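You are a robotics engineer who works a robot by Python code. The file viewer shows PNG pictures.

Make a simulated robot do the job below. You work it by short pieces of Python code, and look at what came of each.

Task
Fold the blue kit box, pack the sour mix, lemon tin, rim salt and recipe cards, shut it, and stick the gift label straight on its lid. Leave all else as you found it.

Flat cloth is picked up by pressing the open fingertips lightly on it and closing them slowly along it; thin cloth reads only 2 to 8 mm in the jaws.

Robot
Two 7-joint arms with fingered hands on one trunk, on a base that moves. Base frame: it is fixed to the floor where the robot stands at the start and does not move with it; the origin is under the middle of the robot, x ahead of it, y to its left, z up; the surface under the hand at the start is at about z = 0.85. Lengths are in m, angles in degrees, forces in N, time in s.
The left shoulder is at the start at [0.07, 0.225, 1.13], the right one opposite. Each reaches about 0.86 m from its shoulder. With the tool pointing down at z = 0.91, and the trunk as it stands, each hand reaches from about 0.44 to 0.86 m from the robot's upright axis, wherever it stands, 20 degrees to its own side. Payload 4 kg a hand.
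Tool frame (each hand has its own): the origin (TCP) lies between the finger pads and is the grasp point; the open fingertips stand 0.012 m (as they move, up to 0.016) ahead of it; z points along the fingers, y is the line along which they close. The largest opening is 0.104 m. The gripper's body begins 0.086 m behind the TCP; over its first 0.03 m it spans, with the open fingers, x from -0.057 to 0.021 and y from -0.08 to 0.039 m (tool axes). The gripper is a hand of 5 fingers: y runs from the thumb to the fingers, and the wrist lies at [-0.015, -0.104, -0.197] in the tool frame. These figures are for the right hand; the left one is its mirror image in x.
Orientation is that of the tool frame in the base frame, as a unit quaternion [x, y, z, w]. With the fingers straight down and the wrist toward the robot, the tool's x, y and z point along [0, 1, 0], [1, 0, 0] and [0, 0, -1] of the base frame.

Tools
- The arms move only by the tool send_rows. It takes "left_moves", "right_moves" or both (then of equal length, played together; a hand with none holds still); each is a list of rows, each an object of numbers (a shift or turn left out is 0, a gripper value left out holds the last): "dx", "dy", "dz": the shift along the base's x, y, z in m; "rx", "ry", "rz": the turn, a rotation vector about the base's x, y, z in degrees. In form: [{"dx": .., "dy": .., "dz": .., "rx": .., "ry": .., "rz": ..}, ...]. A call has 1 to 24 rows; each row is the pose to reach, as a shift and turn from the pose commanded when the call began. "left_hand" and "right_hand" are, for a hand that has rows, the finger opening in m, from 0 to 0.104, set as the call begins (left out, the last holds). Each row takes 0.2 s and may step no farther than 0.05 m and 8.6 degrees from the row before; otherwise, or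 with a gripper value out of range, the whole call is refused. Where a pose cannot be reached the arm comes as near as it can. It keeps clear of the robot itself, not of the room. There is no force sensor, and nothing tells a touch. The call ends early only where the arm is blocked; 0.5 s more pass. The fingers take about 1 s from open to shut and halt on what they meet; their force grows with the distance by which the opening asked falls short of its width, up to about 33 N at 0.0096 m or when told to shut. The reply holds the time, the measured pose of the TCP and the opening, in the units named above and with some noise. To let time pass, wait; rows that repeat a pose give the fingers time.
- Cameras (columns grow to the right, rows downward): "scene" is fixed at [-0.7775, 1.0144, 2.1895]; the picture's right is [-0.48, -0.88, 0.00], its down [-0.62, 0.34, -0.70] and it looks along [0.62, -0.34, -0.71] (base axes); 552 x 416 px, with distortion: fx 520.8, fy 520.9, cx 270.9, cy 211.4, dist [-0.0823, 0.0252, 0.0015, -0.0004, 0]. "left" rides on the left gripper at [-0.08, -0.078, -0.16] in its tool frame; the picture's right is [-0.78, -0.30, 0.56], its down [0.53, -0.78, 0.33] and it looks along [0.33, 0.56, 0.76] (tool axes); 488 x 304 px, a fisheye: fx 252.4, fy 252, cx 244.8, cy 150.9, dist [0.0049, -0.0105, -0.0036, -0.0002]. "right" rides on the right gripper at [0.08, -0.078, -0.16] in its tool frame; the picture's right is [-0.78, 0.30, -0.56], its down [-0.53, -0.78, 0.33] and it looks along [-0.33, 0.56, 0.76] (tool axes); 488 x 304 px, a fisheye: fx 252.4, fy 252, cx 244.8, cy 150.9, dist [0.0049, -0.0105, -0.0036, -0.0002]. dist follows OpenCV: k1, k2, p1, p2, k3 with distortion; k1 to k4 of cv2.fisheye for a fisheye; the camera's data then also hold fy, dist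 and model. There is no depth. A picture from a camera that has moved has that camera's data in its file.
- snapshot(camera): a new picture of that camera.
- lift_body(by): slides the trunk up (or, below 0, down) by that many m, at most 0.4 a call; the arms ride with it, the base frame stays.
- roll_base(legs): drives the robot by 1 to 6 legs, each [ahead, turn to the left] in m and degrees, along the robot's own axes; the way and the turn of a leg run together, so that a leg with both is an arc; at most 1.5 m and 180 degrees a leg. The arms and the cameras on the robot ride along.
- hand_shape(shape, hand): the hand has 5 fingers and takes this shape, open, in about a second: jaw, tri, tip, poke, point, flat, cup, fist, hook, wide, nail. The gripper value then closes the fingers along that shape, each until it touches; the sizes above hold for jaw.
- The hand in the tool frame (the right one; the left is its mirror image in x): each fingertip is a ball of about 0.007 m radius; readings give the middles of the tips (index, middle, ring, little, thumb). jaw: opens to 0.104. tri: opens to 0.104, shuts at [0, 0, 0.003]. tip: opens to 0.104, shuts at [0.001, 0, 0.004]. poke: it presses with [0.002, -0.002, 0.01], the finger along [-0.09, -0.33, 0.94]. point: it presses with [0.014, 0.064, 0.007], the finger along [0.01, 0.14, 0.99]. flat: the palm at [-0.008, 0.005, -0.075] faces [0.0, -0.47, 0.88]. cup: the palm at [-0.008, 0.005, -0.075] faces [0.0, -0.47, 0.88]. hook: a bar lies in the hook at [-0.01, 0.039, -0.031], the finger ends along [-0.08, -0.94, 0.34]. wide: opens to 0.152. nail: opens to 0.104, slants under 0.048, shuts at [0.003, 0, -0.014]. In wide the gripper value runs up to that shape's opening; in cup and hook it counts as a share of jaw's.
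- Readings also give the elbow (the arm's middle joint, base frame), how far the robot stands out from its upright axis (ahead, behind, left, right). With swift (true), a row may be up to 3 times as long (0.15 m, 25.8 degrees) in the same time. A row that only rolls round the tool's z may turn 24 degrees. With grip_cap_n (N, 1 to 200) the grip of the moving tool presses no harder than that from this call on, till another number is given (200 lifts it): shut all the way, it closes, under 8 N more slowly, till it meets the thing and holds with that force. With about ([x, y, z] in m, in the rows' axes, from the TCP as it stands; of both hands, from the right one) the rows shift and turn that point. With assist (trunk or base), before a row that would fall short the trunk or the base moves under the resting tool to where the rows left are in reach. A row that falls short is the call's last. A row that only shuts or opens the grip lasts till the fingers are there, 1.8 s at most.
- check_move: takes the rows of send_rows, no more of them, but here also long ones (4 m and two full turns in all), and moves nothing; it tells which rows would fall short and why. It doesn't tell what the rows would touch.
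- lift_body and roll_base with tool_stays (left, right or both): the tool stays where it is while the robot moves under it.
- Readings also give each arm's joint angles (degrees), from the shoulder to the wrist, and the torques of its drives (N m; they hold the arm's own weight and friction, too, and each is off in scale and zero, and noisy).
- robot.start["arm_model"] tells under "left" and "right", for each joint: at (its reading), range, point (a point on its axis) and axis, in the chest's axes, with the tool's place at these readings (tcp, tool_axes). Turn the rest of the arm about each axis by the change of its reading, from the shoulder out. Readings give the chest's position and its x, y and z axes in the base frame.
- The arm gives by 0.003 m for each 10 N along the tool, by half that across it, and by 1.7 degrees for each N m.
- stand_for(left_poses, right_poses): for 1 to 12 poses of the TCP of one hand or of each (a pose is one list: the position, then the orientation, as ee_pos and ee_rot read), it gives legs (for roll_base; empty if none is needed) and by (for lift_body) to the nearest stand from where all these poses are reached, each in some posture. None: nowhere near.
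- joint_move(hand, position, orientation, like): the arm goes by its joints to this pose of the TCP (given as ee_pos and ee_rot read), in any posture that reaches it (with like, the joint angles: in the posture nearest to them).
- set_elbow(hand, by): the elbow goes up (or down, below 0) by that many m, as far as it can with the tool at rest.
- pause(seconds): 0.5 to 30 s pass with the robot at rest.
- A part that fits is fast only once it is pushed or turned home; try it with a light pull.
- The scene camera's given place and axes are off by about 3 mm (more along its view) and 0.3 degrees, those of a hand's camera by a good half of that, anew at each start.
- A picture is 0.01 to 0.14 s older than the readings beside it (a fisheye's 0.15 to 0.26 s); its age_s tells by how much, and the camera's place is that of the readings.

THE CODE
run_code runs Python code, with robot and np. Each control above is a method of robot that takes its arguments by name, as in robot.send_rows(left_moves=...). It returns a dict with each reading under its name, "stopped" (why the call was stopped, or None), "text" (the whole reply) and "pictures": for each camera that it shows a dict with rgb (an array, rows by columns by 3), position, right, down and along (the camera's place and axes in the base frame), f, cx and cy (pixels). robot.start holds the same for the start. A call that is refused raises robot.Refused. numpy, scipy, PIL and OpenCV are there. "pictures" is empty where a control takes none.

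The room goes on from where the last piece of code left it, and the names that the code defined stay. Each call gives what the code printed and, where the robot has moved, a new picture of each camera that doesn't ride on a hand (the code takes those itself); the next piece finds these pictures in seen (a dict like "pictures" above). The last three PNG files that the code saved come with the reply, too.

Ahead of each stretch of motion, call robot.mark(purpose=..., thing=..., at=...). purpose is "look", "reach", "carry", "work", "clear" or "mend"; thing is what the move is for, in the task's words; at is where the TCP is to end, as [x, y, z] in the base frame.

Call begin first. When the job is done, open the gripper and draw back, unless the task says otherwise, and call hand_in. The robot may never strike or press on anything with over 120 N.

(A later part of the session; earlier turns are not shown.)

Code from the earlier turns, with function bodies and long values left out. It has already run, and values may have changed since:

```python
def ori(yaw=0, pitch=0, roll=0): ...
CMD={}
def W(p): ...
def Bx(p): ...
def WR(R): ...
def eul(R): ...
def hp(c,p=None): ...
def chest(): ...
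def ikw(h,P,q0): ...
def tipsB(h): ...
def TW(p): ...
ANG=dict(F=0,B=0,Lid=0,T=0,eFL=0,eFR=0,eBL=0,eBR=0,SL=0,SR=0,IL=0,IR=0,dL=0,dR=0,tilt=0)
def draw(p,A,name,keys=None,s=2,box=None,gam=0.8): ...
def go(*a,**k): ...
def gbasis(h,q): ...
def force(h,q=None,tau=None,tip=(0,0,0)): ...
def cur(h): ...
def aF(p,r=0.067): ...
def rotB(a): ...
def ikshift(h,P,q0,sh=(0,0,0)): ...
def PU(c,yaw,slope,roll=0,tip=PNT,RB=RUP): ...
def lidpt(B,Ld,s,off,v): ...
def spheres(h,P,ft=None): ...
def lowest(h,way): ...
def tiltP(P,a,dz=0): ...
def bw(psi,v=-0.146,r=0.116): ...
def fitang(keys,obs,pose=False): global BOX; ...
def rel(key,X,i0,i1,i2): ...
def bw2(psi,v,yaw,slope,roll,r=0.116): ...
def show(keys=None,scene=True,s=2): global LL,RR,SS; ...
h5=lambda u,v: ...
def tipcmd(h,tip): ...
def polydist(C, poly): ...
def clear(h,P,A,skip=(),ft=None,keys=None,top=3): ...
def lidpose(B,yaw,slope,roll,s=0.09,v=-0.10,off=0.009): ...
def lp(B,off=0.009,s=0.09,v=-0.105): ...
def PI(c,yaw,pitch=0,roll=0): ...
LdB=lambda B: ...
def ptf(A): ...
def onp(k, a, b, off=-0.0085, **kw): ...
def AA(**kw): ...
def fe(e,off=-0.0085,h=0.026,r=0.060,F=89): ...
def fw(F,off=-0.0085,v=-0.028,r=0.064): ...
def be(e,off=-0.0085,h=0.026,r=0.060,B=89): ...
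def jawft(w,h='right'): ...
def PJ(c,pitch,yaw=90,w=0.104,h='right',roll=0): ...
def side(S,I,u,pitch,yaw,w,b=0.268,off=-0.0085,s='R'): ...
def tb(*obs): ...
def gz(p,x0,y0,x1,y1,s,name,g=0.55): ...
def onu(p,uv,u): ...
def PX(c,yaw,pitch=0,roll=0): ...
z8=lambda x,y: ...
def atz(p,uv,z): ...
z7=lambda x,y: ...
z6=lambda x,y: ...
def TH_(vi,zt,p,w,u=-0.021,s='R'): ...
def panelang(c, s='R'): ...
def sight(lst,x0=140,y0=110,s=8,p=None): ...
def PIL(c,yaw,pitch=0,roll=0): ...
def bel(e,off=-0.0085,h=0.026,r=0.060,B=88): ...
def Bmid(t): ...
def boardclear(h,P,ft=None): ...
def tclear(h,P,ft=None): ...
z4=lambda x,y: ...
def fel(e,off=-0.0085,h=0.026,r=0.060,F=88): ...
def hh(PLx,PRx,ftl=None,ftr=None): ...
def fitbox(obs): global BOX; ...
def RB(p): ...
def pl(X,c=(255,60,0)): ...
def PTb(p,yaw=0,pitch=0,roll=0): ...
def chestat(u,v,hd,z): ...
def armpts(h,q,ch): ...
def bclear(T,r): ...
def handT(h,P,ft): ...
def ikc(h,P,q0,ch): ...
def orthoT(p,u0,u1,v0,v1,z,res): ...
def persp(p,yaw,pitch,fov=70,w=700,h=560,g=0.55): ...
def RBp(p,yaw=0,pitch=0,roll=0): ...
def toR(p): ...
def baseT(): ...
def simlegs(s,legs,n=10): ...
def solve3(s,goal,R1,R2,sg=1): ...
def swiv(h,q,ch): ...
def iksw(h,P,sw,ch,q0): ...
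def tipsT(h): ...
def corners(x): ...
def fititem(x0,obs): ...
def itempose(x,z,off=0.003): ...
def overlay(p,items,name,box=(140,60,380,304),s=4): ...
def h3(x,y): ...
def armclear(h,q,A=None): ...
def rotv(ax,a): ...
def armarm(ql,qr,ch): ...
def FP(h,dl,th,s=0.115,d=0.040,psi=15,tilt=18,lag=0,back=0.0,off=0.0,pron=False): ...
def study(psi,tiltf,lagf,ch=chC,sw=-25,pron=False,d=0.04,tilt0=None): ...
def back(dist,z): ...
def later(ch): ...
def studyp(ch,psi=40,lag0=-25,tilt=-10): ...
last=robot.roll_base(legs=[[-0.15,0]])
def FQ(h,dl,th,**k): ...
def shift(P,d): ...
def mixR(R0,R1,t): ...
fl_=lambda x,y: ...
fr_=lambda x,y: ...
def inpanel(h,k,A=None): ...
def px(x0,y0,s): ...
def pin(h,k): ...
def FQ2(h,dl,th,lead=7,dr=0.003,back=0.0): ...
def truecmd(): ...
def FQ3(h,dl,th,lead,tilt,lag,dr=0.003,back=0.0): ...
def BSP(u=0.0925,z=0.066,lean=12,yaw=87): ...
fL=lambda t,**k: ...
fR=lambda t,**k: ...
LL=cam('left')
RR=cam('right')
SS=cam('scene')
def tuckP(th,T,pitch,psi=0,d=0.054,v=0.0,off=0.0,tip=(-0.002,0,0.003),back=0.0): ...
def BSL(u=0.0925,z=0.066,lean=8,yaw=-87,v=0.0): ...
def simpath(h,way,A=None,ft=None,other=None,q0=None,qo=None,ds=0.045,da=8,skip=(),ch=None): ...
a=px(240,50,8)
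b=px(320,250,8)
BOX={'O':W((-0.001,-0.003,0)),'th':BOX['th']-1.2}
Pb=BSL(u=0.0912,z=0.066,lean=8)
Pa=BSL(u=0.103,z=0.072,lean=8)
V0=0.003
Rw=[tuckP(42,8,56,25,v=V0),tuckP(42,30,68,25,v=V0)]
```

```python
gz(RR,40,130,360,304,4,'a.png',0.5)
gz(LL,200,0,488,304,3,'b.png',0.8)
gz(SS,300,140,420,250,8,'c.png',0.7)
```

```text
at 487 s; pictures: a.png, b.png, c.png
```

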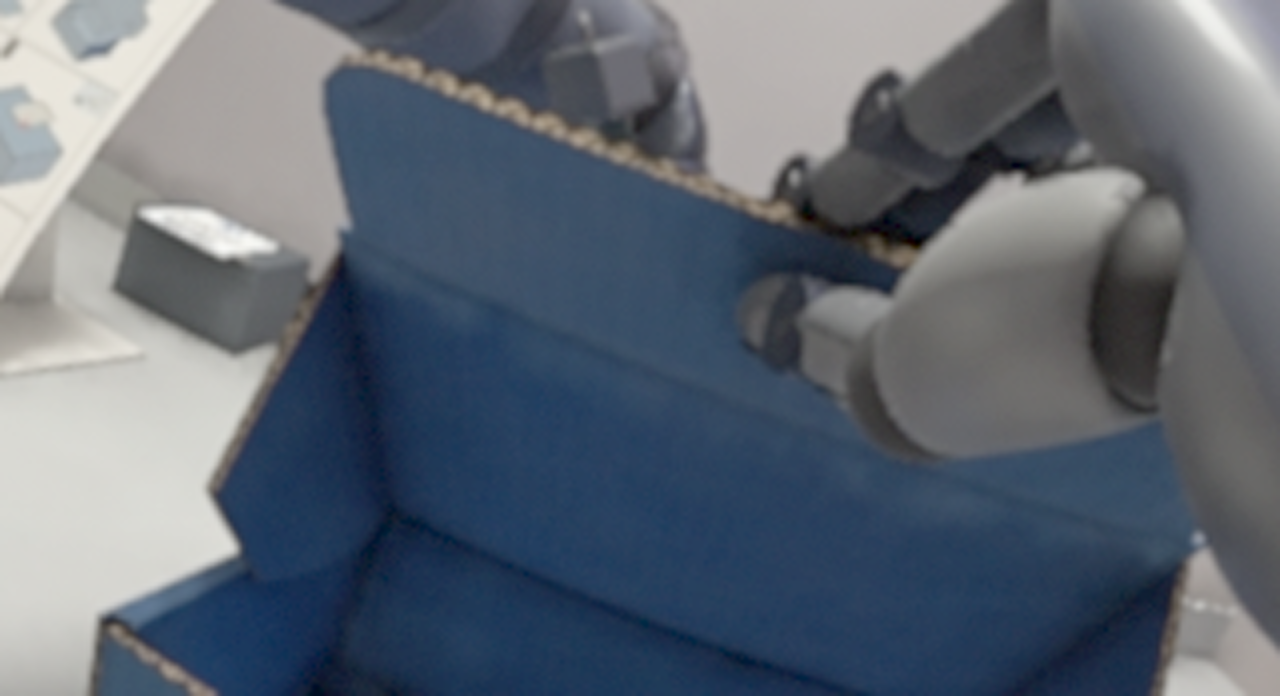

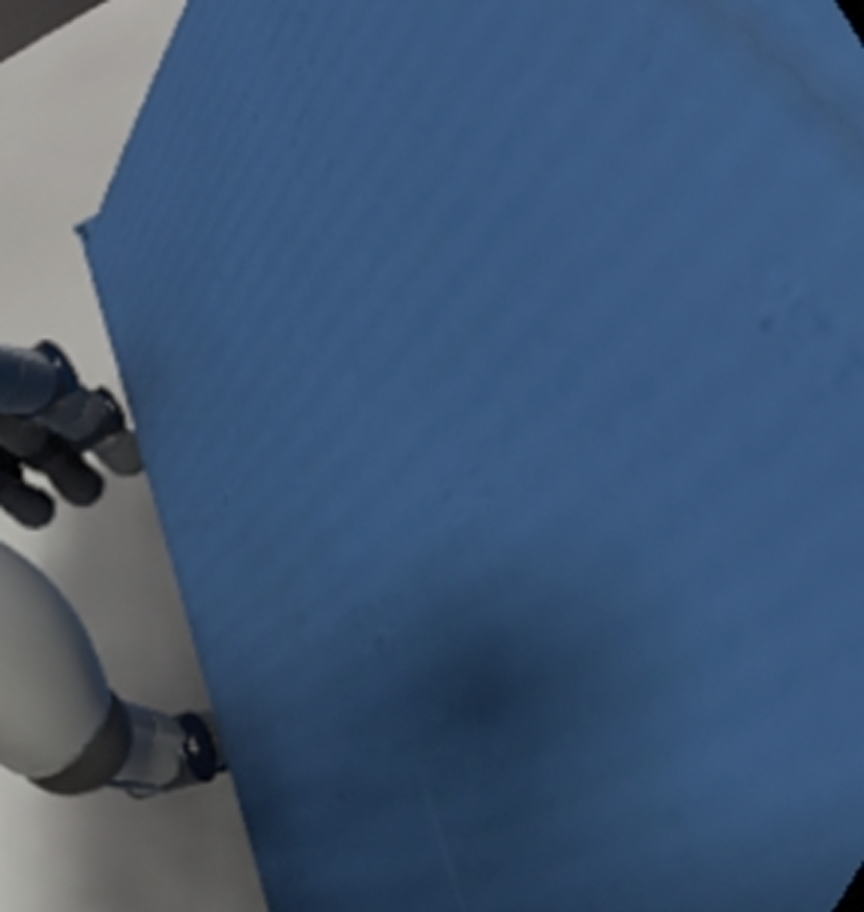

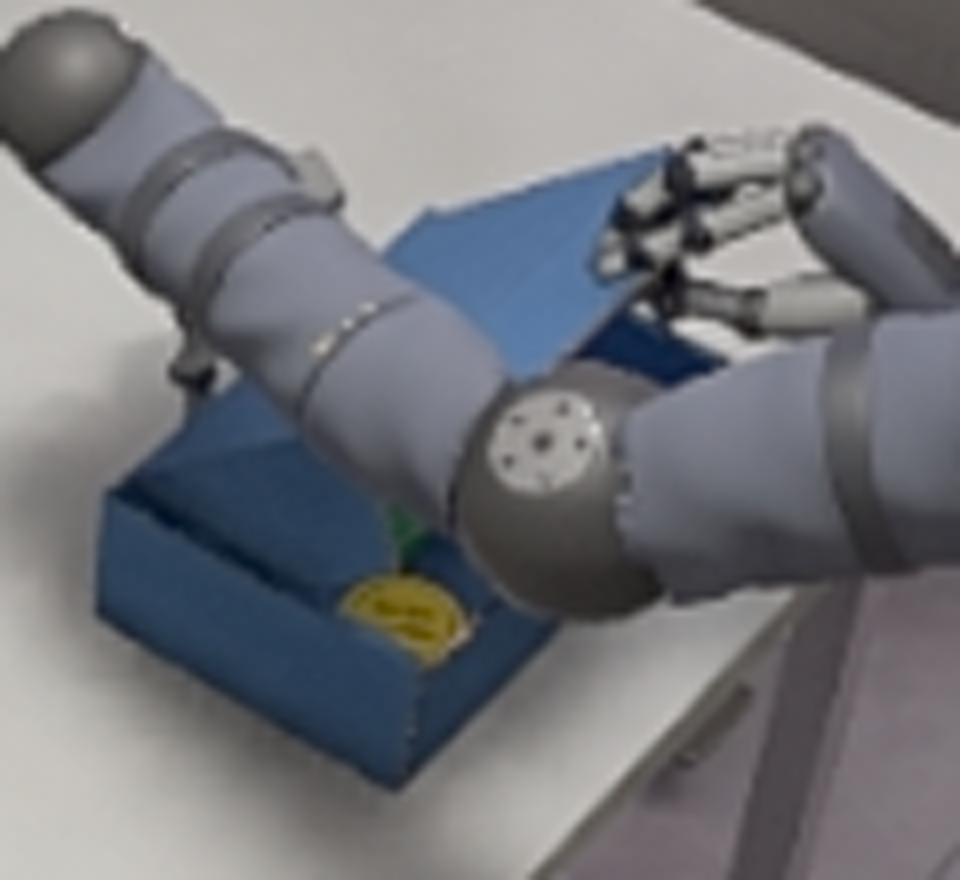

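```python
a=px(40,130,4);b=px(200,0,3)
obs=[(RR,a(343,234),'Lid',2),(RR,a(1197,542),'Lid',3),(RR,a(400,66),'T',(4,5)),(RR,a(700,188),'T',(4,5)),(RR,a(112,622),'F',2),(RR,a(212,692),'F',(2,3)),(RR,a(214,492),'dL',4),(RR,a(330,120),'T',(1,2)),
(LL,b(186,2),'Lid',(0,3)),(LL,b(104,205),'Lid',(0,3)),(LL,b(80,231),'SR',2),(LL,b(152,480),'B',(2,3)),(LL,b(274,910),'B',(2,3)),(LL,b(700,10),'Lid',(2,3)),(LL,b(860,160),'Lid',(2,3))]
fitang(['Lid','T','B'],obs,pose=True)
print(pin('right','T'),inpanel('right','T'),tipsB('left'))
show()
```

```text
{'Lid': 51.3, 'T': 8.0, 'B': 87.1} [-1.3008  0.0209 -0.9468] res [ 0.9 -0.1  0.3  0.3 -0.6  0.1 -0.7 -0.9  1.2 -2.3  0.2 -1.2 -0.6  1.6  0.4 -0.7  2.  -0.2  0.3 -1.5]
[array([212.9,   4.2,  -3.7]), array([209.2,   3.1,  -5.6])] [[215.7  12.7  -7.2]
 [207.4  -5.2  -7.7]
 [204.9 -21.4  -7.8]
 [208.8 -41.   -7.4]
 [212.2   5.3   3.2]] [[ 91.7 -41.   69. ]
 [108.6 -40.   66.5]
 [126.2 -39.6  67. ]
 [141.5 -39.4  78.9]
 [ 92.8  44.1  69.2]]
at 487 s; pictures: L.png, R.png, S.png
```

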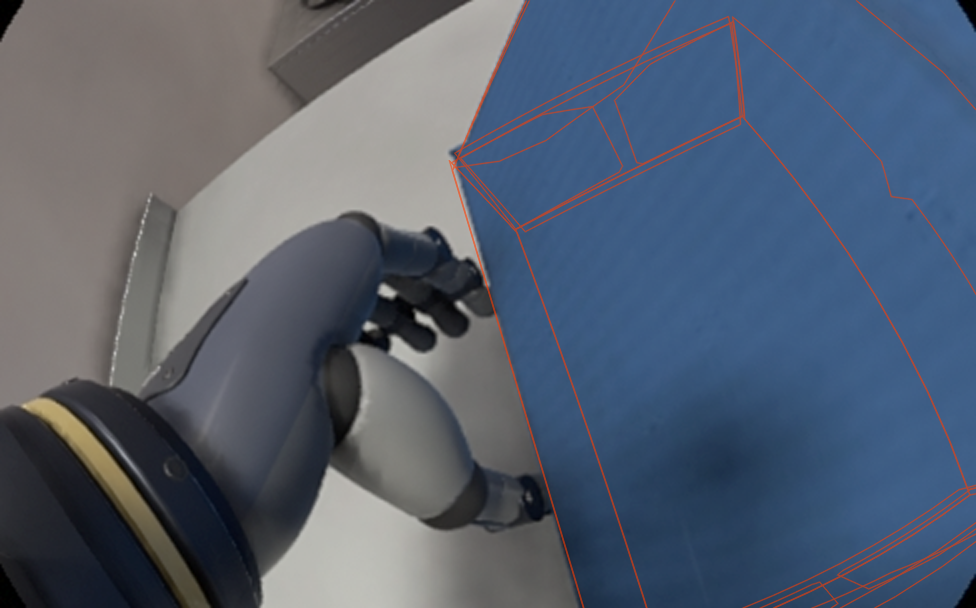

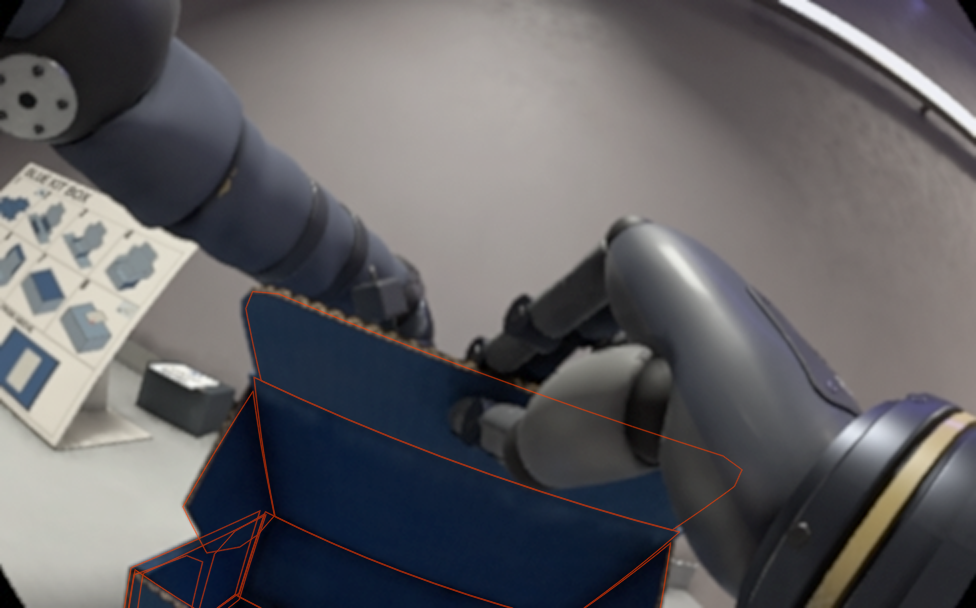

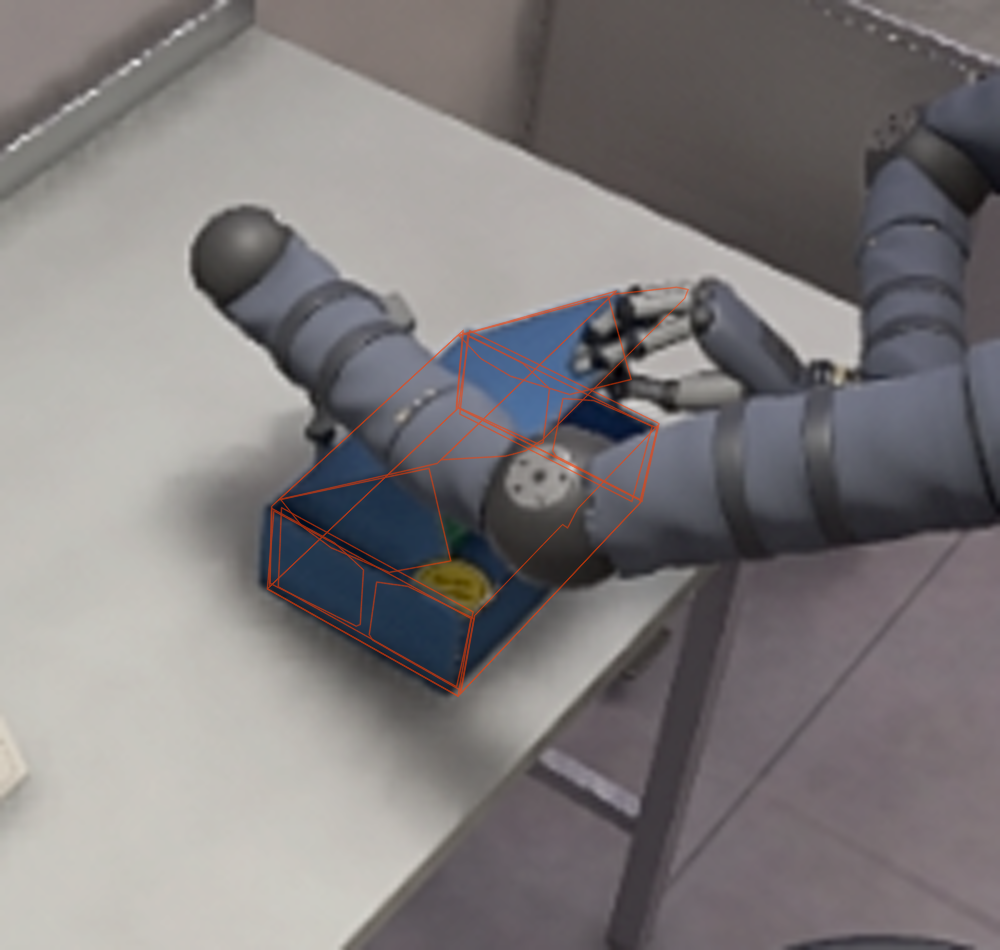

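```python
ANG['B']=88
Rw=[tuckP(43,45,75,25,v=V0),tuckP(44,62,80,25,v=V0)]
for P in Rw: print((Bx(P[0])*1000).round(1),ikw('right',P,last['right_joint angles']))
robot.mark(purpose='work',thing='tuck flap of the lid',at=[float(x) for x in Rw[-1][0]])
go(right=Rw,ds=0.008,da=4)
ANG.update(Lid=45,T=58);show();print(force('right'),force('left'),pin('right','T'))
```

```text
[-77.7   3.5 203.4] (array([  43.604 ,    8.5316, -107.6696,  106.4042,  -73.8971,  -96.0876,  100.2828]), np.float64(1.7723253228447282e-07), np.float64(0.00010163248956781346))
[-78.4   3.5 184.5] (array([  43.0594,    7.7587, -110.6425,   99.9983,  -78.8708,  -97.3402,  104.1149]), np.float64(3.5062081748302223e-07), np.float64(0.00018806265322884397))
left box [98.1  1.  73.6] ypr [-86.1  -0.4  -7.3] err [ 2.4 -0.2  5. ] 0.7deg w 0.0735 jaw q [ 61  18 -60  52 -87  80 112] elb [-166.  194.  292.]
right box [-89.7   6.9 190.3] ypr [25.  81.3  3.9] err [-11.3   3.4   5.8] 0.6deg w 0.0 jaw q [  40    8 -108  100  -82  -95  102] elb [-168. -371.  179.]
[18.9  0.5 -8.8] [-11.4  -2.2  -0.2] [array([221.3,   8.2,  -6.8]), array([211.3,   4.8,   1.1])]
at 489 s; pictures: scene, L.png, R.png, S.png
```

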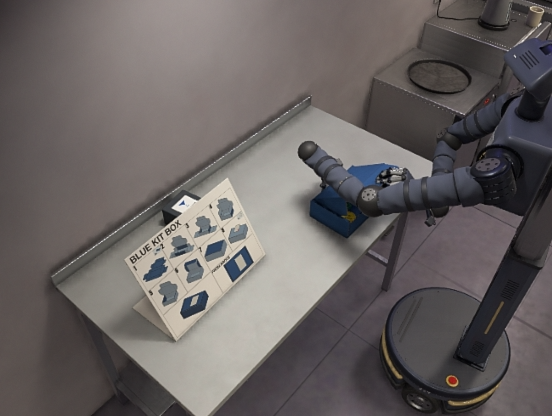

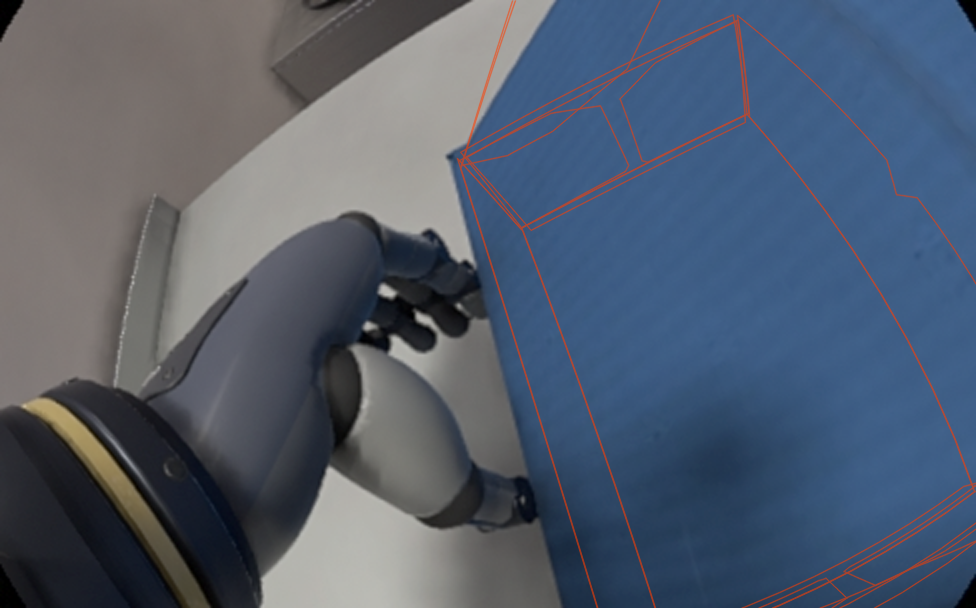

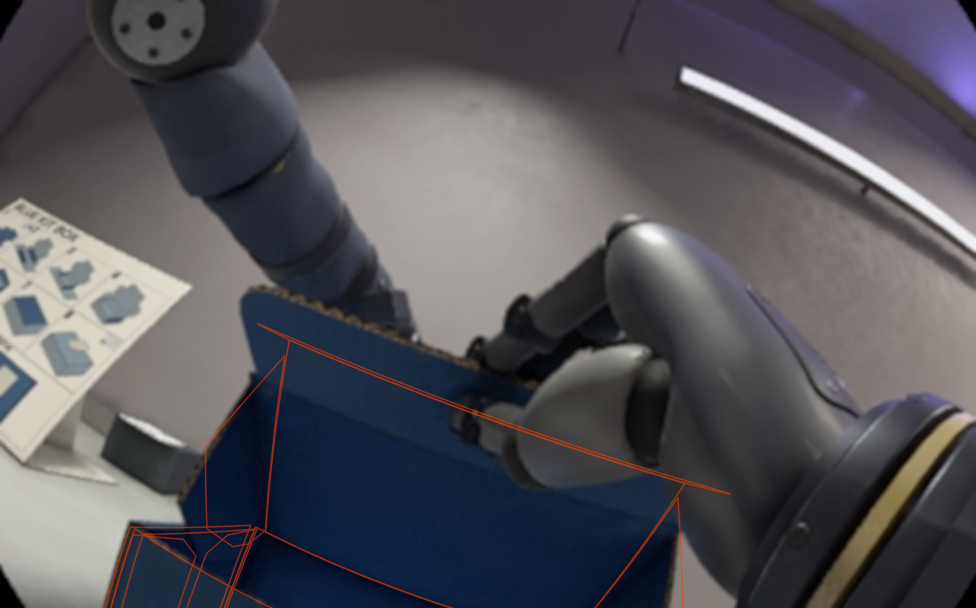

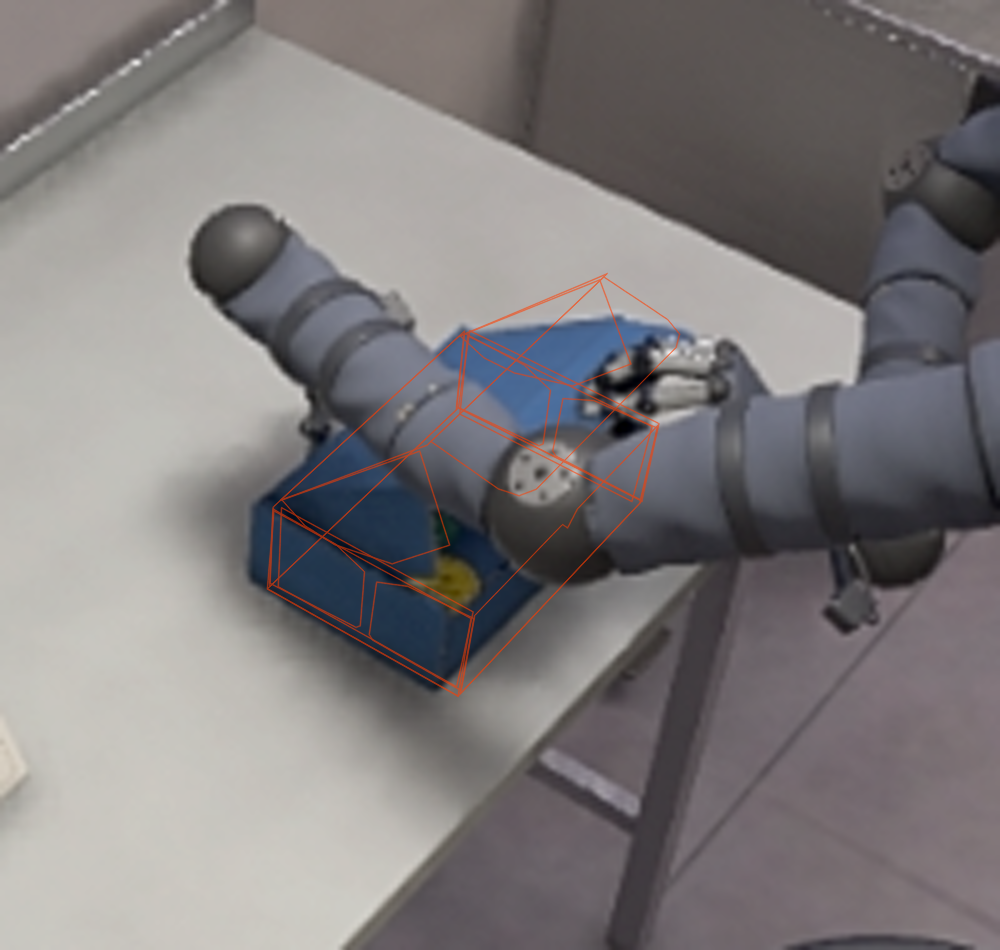

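```python
gz(RR,40,130,360,304,4,'a.png',0.5)
gz(LL,200,0,488,304,3,'b.png',0.8)
gz(SS,300,140,420,250,8,'c.png',0.7)
print(np.array(last['right_fingertips']),np.array(last['left_fingertips']))
```

```text
[[ 0.0079  0.005   0.0041]
 [-0.012   0.0035  0.0042]
 [-0.0285  0.0033 -0.0003]
 [-0.0428  0.0025 -0.0124]
 [ 0.0024 -0.0067  0.0029]] [[-0.0042  0.0426  0.0033]
 [ 0.0111  0.042   0.0037]
 [ 0.0285  0.0428  0.0008]
 [ 0.042   0.0436 -0.0131]
 [ 0.0044 -0.0428  0.0034]]
at 489 s; pictures: a.png, b.png, c.png
```

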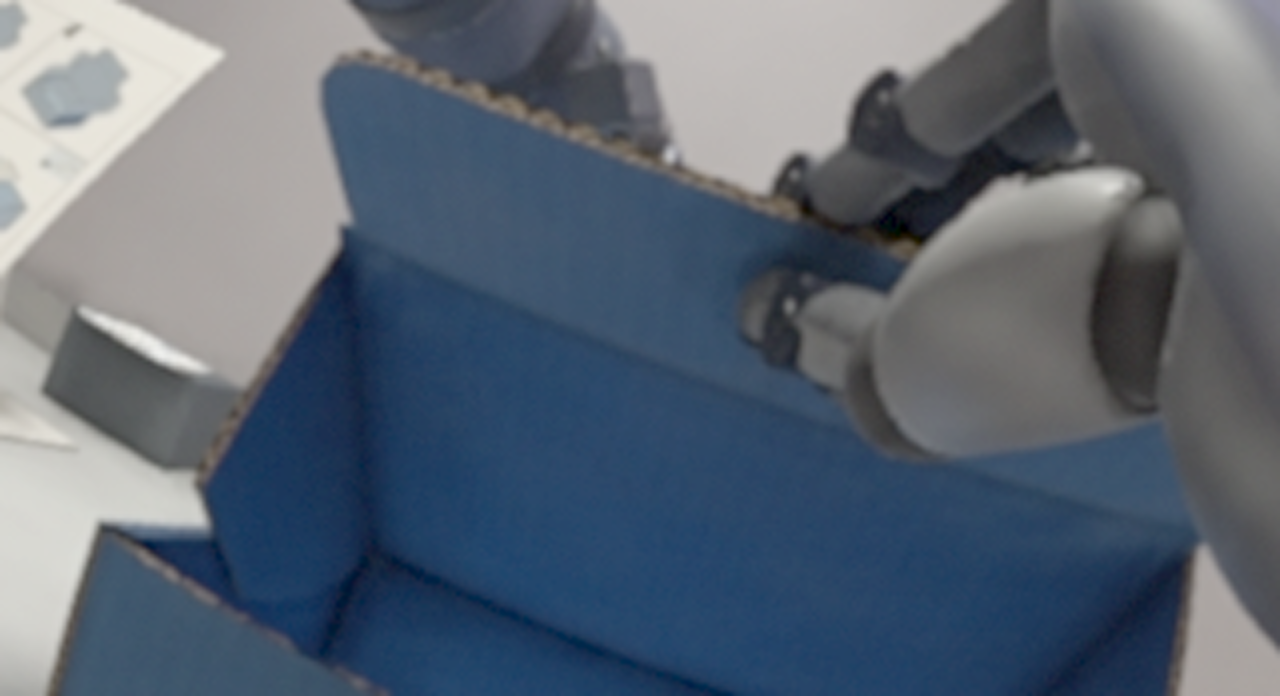

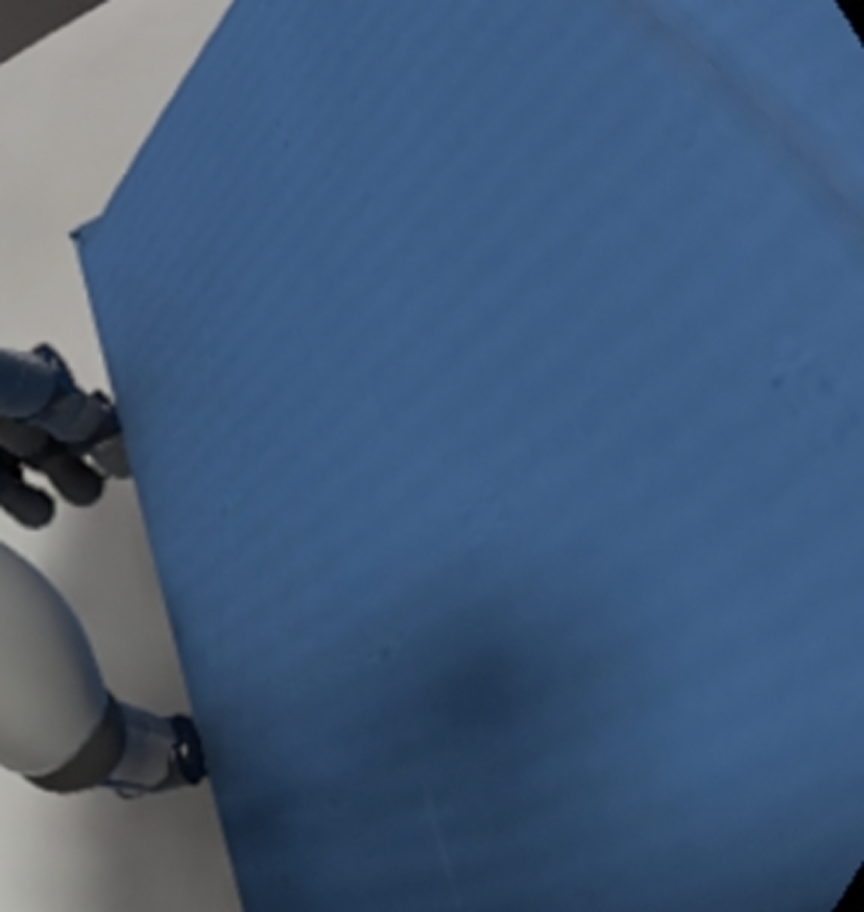

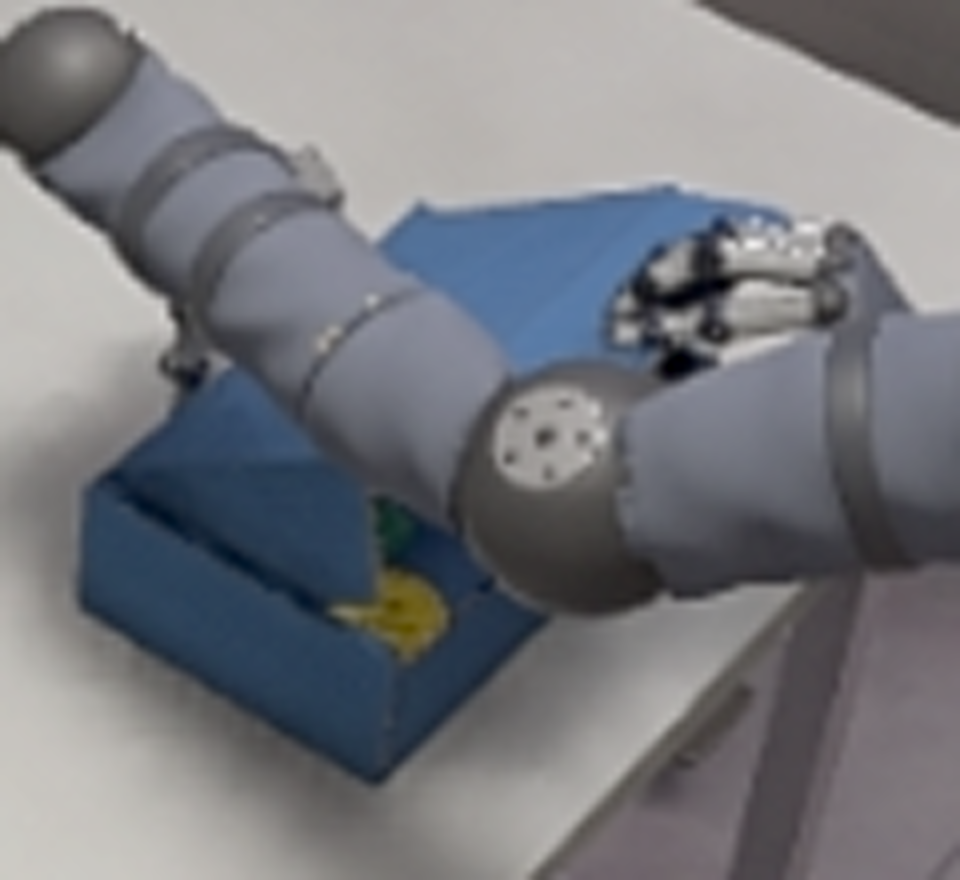

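```python
a=px(40,130,4);b=px(200,0,3)
ANG.update(Lid=58,T=12)
obs=[(RR,a(343,230),'Lid',2),(RR,a(1200,540),'Lid',3),(RR,a(400,62),'T',(4,5)),(RR,a(700,180),'T',(4,5)),(RR,a(108,528),'F',2),(RR,a(380,690),'F',(2,3)),(RR,a(55,690),'SL',(0,3)),(RR,a(203,486),'dL',4),(RR,a(327,120),'T',(1,2)),(RR,a(620,662),'Lid',(0,1)),
(LL,b(232,2),'Lid',(0,3)),(LL,b(108,205),'Lid',(0,3)),(LL,b(74,237),'SR',2),(LL,b(137,480),'B',(2,3)),(LL,b(247,910),'B',(2,3)),(LL,b(630,10),'Lid',(2,3)),(LL,b(860,220),'Lid',(2,3))]
fitang(['Lid','T','B'],obs,pose=True)
print(pin('right','T'),inpanel('right','T'),tipsB('left'))
show()
```

```text
{'Lid': 56.6, 'T': 14.2, 'B': 88.7} [ 6.1969  9.1326 -1.8735] res [ -0.7  -1.8  -2.   -2.7  -0.3   0.4   0.5  -2.7   2.7 -20.2  -4.   -3.3   0.3  -3.3  -3.8  -2.6   2.    1.4   0.5   0.5  -0.8   3.2]
[array([211.5,  -1.1,  -2.3]), array([198.8,  -4.1,  -0.8])] [[215.    6.5  -6.6]
 [205.8 -11.2  -7.1]
 [202.3 -27.9  -7.7]
 [206.4 -46.2  -6.2]
 [211.4   1.    4.5]] [[ 88.8 -45.1  70.6]
 [103.8 -43.   68.2]
 [121.4 -42.   68.9]
 [136.6 -41.3  80.9]
 [ 88.7  40.7  69.9]]
at 489 s; pictures: L.png, R.png, S.png
```

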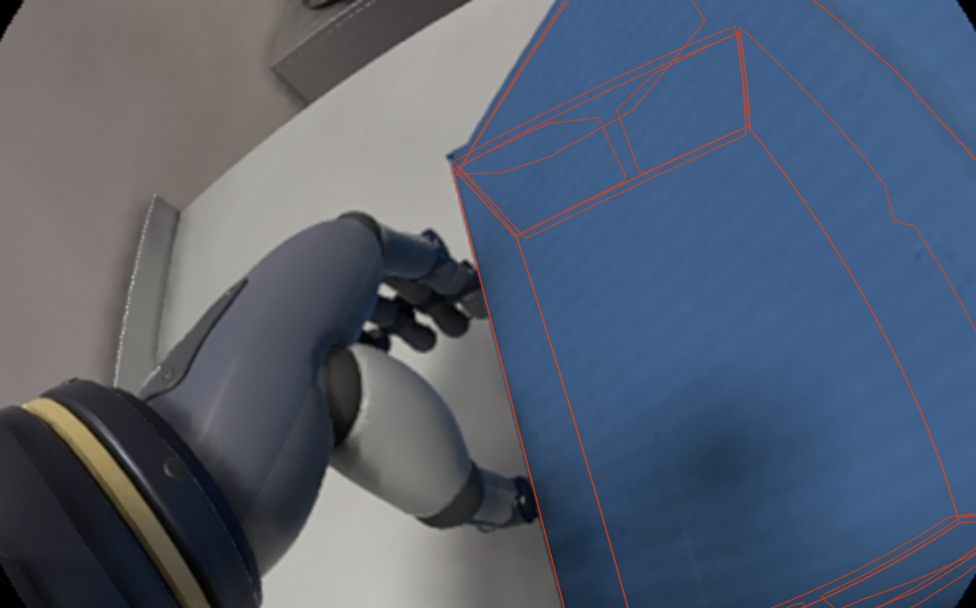

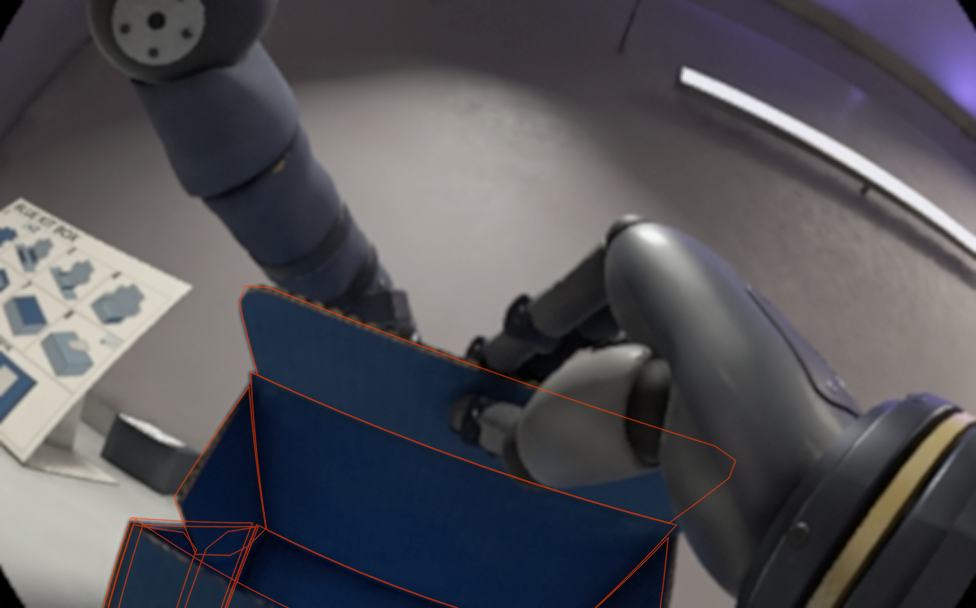

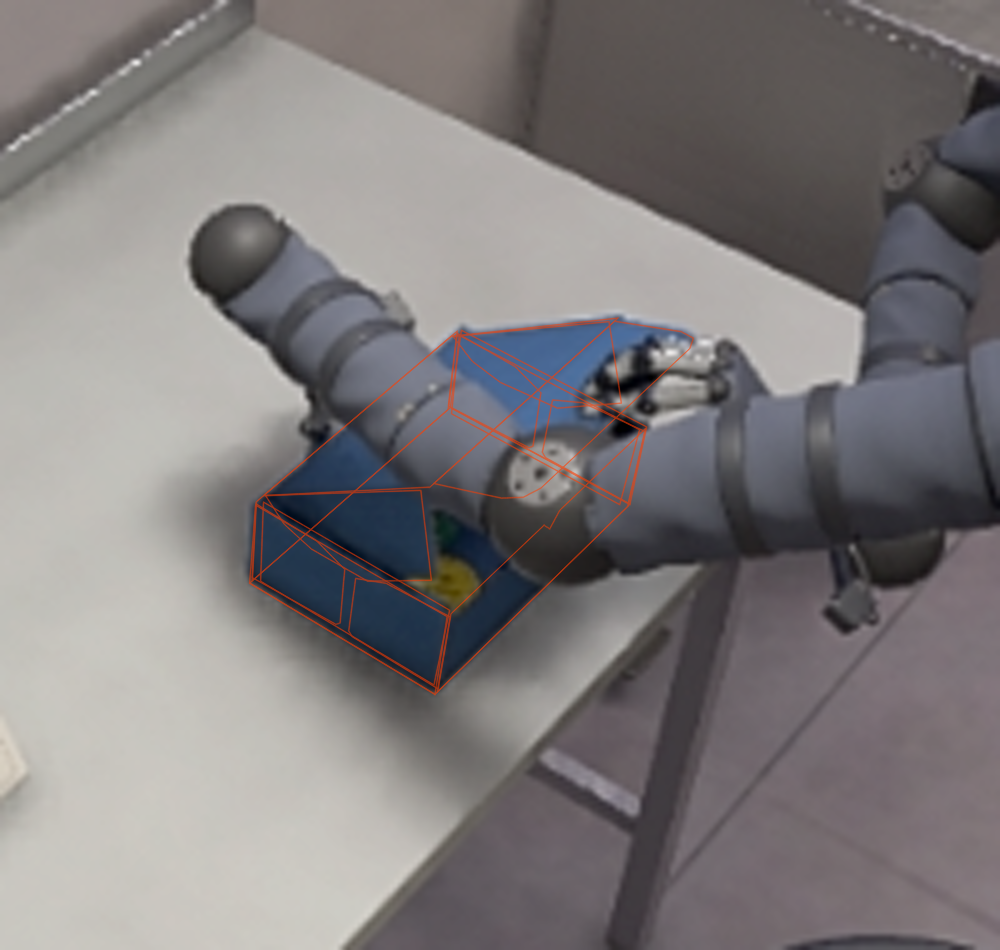

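```python
obs[9]=(RR,a(620,662),'B',(2,3))
fitang(['Lid','T','B'],obs,pose=True)
print(pin('right','T'),inpanel('right','T'),tipsB('left'))
def polar(P,tip=(-0.002,0,0.003)):
    x=Bx(P[0]+P[1]@np.array(tip))*1000;d=x[[0,2]]-[83,79];return x.round(1),round(np.hypot(*d),1),round(np.degrees(np.arctan2(-d[0],d[1])),1)
print(polar(CMD['right']),polar(hp('right')),eul(CMD['right'][1]))
for th,T,p in [(42,45,88),(40,55,88),(38,58,90),(36,60,90)]:
    P=tuckP(th,T,p,25);print(th,T,polar(P),ikw('right',P,last['right_joint angles'])[0].round(),tclear('right',P),hh(CMD['left'],P),clear('left',CMD['left'],dict(ANG,Lid=th,T=T),skip=('index','thumb')),armclear('left',np.array(last['left_joint angles']),dict(ANG,Lid=th,T=T)))
```

```text
{'Lid': 56.6, 'T': 14.2, 'B': 88.7} [ 0.0029 -0.0019 -0.0018] res [ -0.7  -1.8  -2.   -2.7  -0.3   0.4   0.5  -2.7   2.7 -20.2  -4.   -3.3   0.3   3.3  -3.8  -2.6   2.    1.4   0.5   0.5  -0.8   3.2]
[array([211.5,  -1.1,  -2.3]), array([198.8,  -4.1,  -0.8])] [[215.1   6.5  -6.6]
 [205.8 -11.2  -7.1]
 [202.4 -27.9  -7.7]
 [206.4 -46.2  -6.2]
 [211.4   1.    4.5]] [[ 88.8 -45.1  70.6]
 [103.8 -43.   68.2]
 [121.4 -42.   68.9]
 [136.6 -41.3  80.9]
 [ 88.7  40.7  69.9]]
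(array([-83.9,  -5.9, 183.8]), np.float64(197.1), np.float64(57.9)) (array([-95.3,  -2.9, 189.7]), np.float64(209.8), np.float64(58.2)) [26.5 80.9  4.2]
42 45 (array([-74.6,   0. , 203.4]), np.float64(200.7), np.float64(51.7)) [  42.    7. -108.   95.  -86.  -95.  103.] ('wrist', 94) (87, 'cam', 'index') [(9, 'middle', 'B'), (15, 'iPIP', 'Lid'), (15, 'middle', 'Lid')] (35, 'Lid')
40 55 (array([-70.3,   0. , 199.4]), np.float64(194.9), np.float64(51.9)) [  42.    7. -108.   94.  -86.  -95.  104.] ('wrist', 88) (85, 'cam', 'index') [(9, 'middle', 'B'), (15, 'iPIP', 'Lid'), (15, 'middle', 'Lid')] (31, 'Lid')
38 58 (array([-65.9,   0. , 201.8]), np.float64(193.0), np.float64(50.5)) [  43.    7. -108.   93.  -87.  -95.  105.] ('wrist', 80) (81, 'cam', 'index') [(9, 'middle', 'B'), (14, 'iPIP', 'Lid'), (15, 'middle', 'Lid')] (26, 'Lid')
36 60 (array([-61.4,  -0. , 205.1]), np.float64(191.7), np.float64(48.9)) [  43.    7. -108.   93.  -86.  -95.  105.] ('wrist', 79) (77, 'cam', 'index') [(9, 'middle', 'B'), (14, 'iPIP', 'Lid'), (15, 'middle', 'Lid')] (22, 'Lid')
at 489 s; pictures: none, as the robot has not moved
```

```python
obs[6]=(RR,a(55,690),'SL',(0,1))
fitang(['Lid','T','B'],obs,pose=True)
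print(polar(CMD['right']))
v0=polar(CMD['right'])[0][1]/1000
P=tuckP(38,52,90,25,v=v0+0.003);print(polar(P))
robot.mark(purpose='work',thing='tuck flap of the lid',at=[float(x) for x in P[0]])
go(right=P,ds=0.008,da=3)
ANG.update(Lid=42,T=45);show();print(force('right'),force('left'),pin('right','T'),polar(hp('right')))
```

```text
{'Lid': 58.7, 'T': 13.9, 'B': 87.0} [-1.2122 -3.8748  1.1963] res [ 1.2 -0.2  0.6 -0.9 -0.6 -0.4  1.5 -0.2  1.6  0.3 -2.1 -0.3 -2.1  3.2 -1.3 -0.7  1.7  0.6  0.9 -2.3 -0.2  2. ]
(array([-81.5,  -1. , 183.8]), np.float64(195.0), np.float64(57.5))
(array([-59.9,   2. , 211.8]), np.float64(195.0), np.float64(47.1))
left box [90.7 -3.2 72.2] ypr [-85.3  -0.3  -7.7] err [ 1.5 -2.5  3.6] 0.4deg w 0.0637 jaw q [ 61  18 -60  53 -87  80 112] elb [-175.  189.  292.]
right box [-71.2   4.  213.5] ypr [25.1 90.  -0.2] err [-7.8  1.5  1.7] 0.2deg w 0.0 jaw q [  44    8 -108   96  -87  -94  103] elb [-150. -380.  190.]
[10.8  1.1 -2.6] [-8.2  0.5 -1.3] [array([213.6,   5.3,  -5.5]), array([205.7,   3.8,  -4.7])] (array([-67.6,   3.5, 213.5]), np.float64(201.9), np.float64(48.2))
at 491 s; pictures: scene, L.png, R.png, S.png
```

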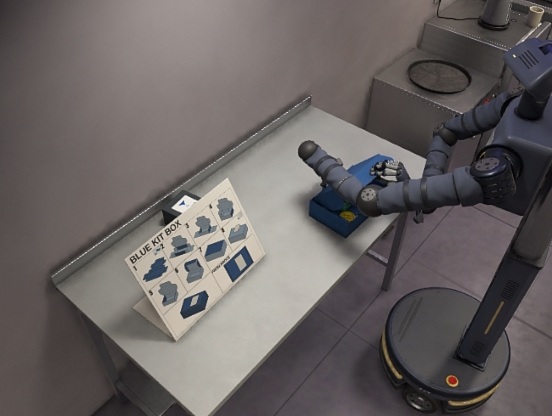

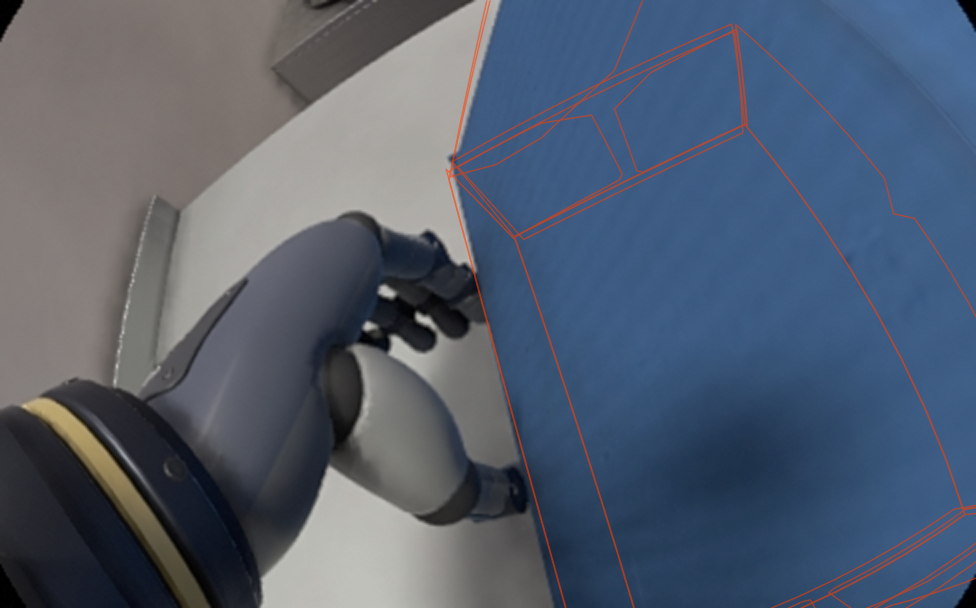

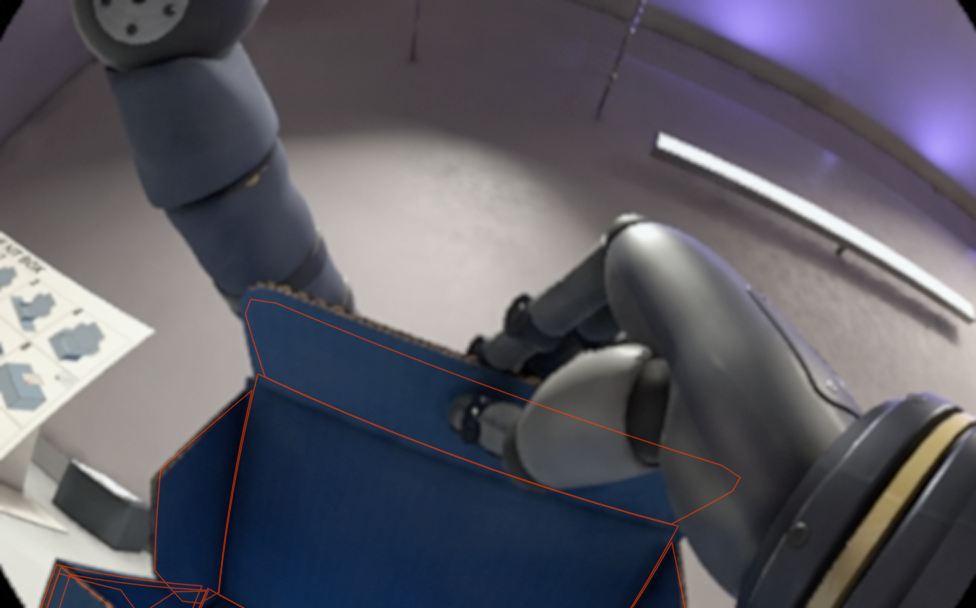

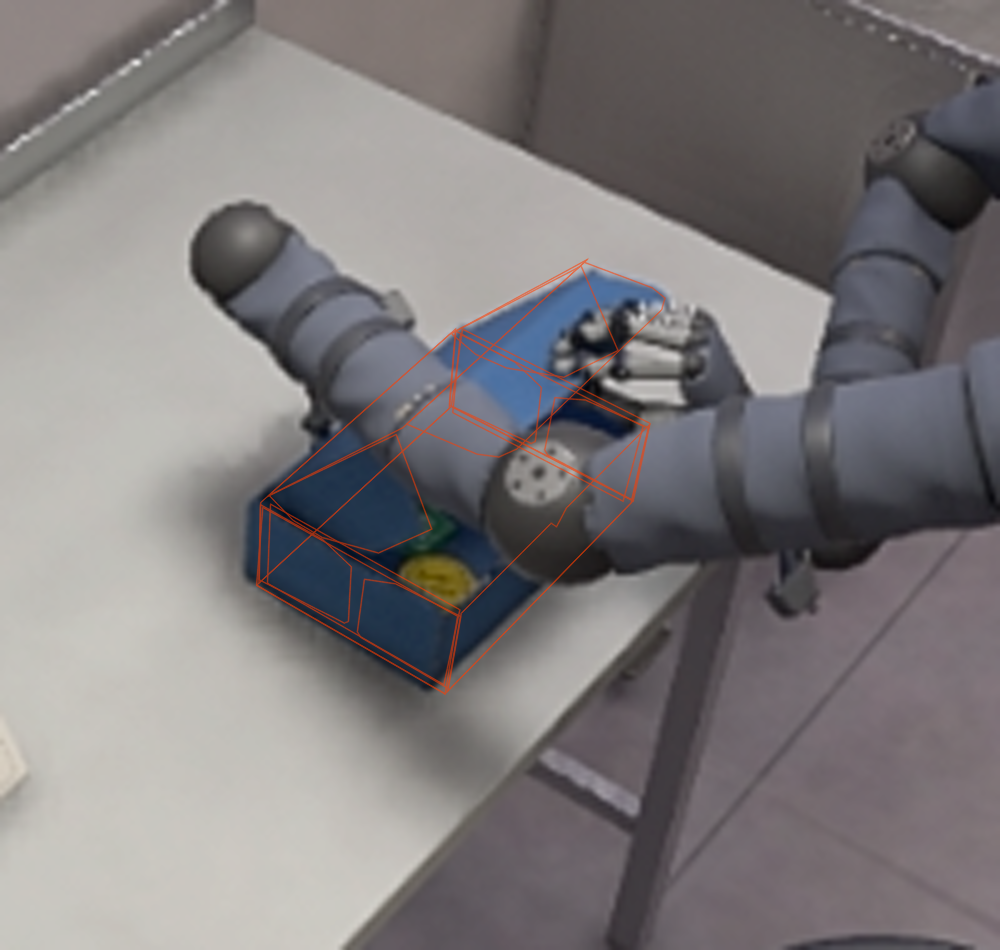

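```python
gz(RR,10,130,360,304,4,'a.png',0.5)
gz(LL,200,0,488,304,3,'b.png',0.8)
def polP(r,ang,pitch,psi=25,v=0.0,tip=(-0.002,0,0.003)):
    a=np.radians(ang);c=np.array([0.083-r/1000*np.sin(a),v,0.079+r/1000*np.cos(a)]);R=WR(ori(0,pitch,0)@rotv((0,1,0),psi));return (W(c)-R@np.array(tip),R)
for r,an,p in [(190,49,100),(187,49,108),(185,49,114),(180,50,120)]:
    P=polP(r,an,p);q,e,ea=ikw('right',P,last['right_joint angles']);T,rr,el=armpts('right',q,chest())
    dt=np.where(T[:,0]>0,T[:,2],np.hypot(T[:,0],np.maximum(T[:,2],0)))-rr
    print(r,an,p,q.round(),round(e*1000,1),tclear('right',P),'arm-table',round(dt.min()*1000),clear('right',P,ANG,keys=['F','SR']))
print(np.array(last['left_fingertips']))
```

```text
190 49 100 [  45.    7. -110.   87.  -95.  -97.  108.] 0.0 ('wrist', 43) arm-table 44 [(55, 'flange', 'F'), (57, 'tMCP', 'F'), (64, 'thenar', 'F')]
187 49 108 [  46.    5. -112.   80. -100. -100.  110.] 0.0 ('wrist', 11) arm-table 13 [(36, 'flange', 'F'), (46, 'tMCP', 'F'), (48, 'thenar', 'F')]
185 49 114 [  46.    4. -114.   74. -103. -102.  111.] 0.0 ('wrist', -11) arm-table -9 [(21, 'flange', 'F'), (37, 'thenar', 'F'), (40, 'tMCP', 'F')]
180 50 120 [  47.    2. -116.   67. -106. -105.  113.] 0.0 ('wrist', -33) arm-table -32 [(5, 'flange', 'F'), (22, 'thenar', 'F'), (22, 'wrist', 'F')]
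[[-0.004   0.0394  0.0041]
 [ 0.0102  0.0411  0.0045]
 [ 0.0285  0.0428  0.0008]
 [ 0.042   0.0436 -0.0131]
 [ 0.006  -0.036   0.0029]]
at 491 s; pictures: a.png, b.png
```

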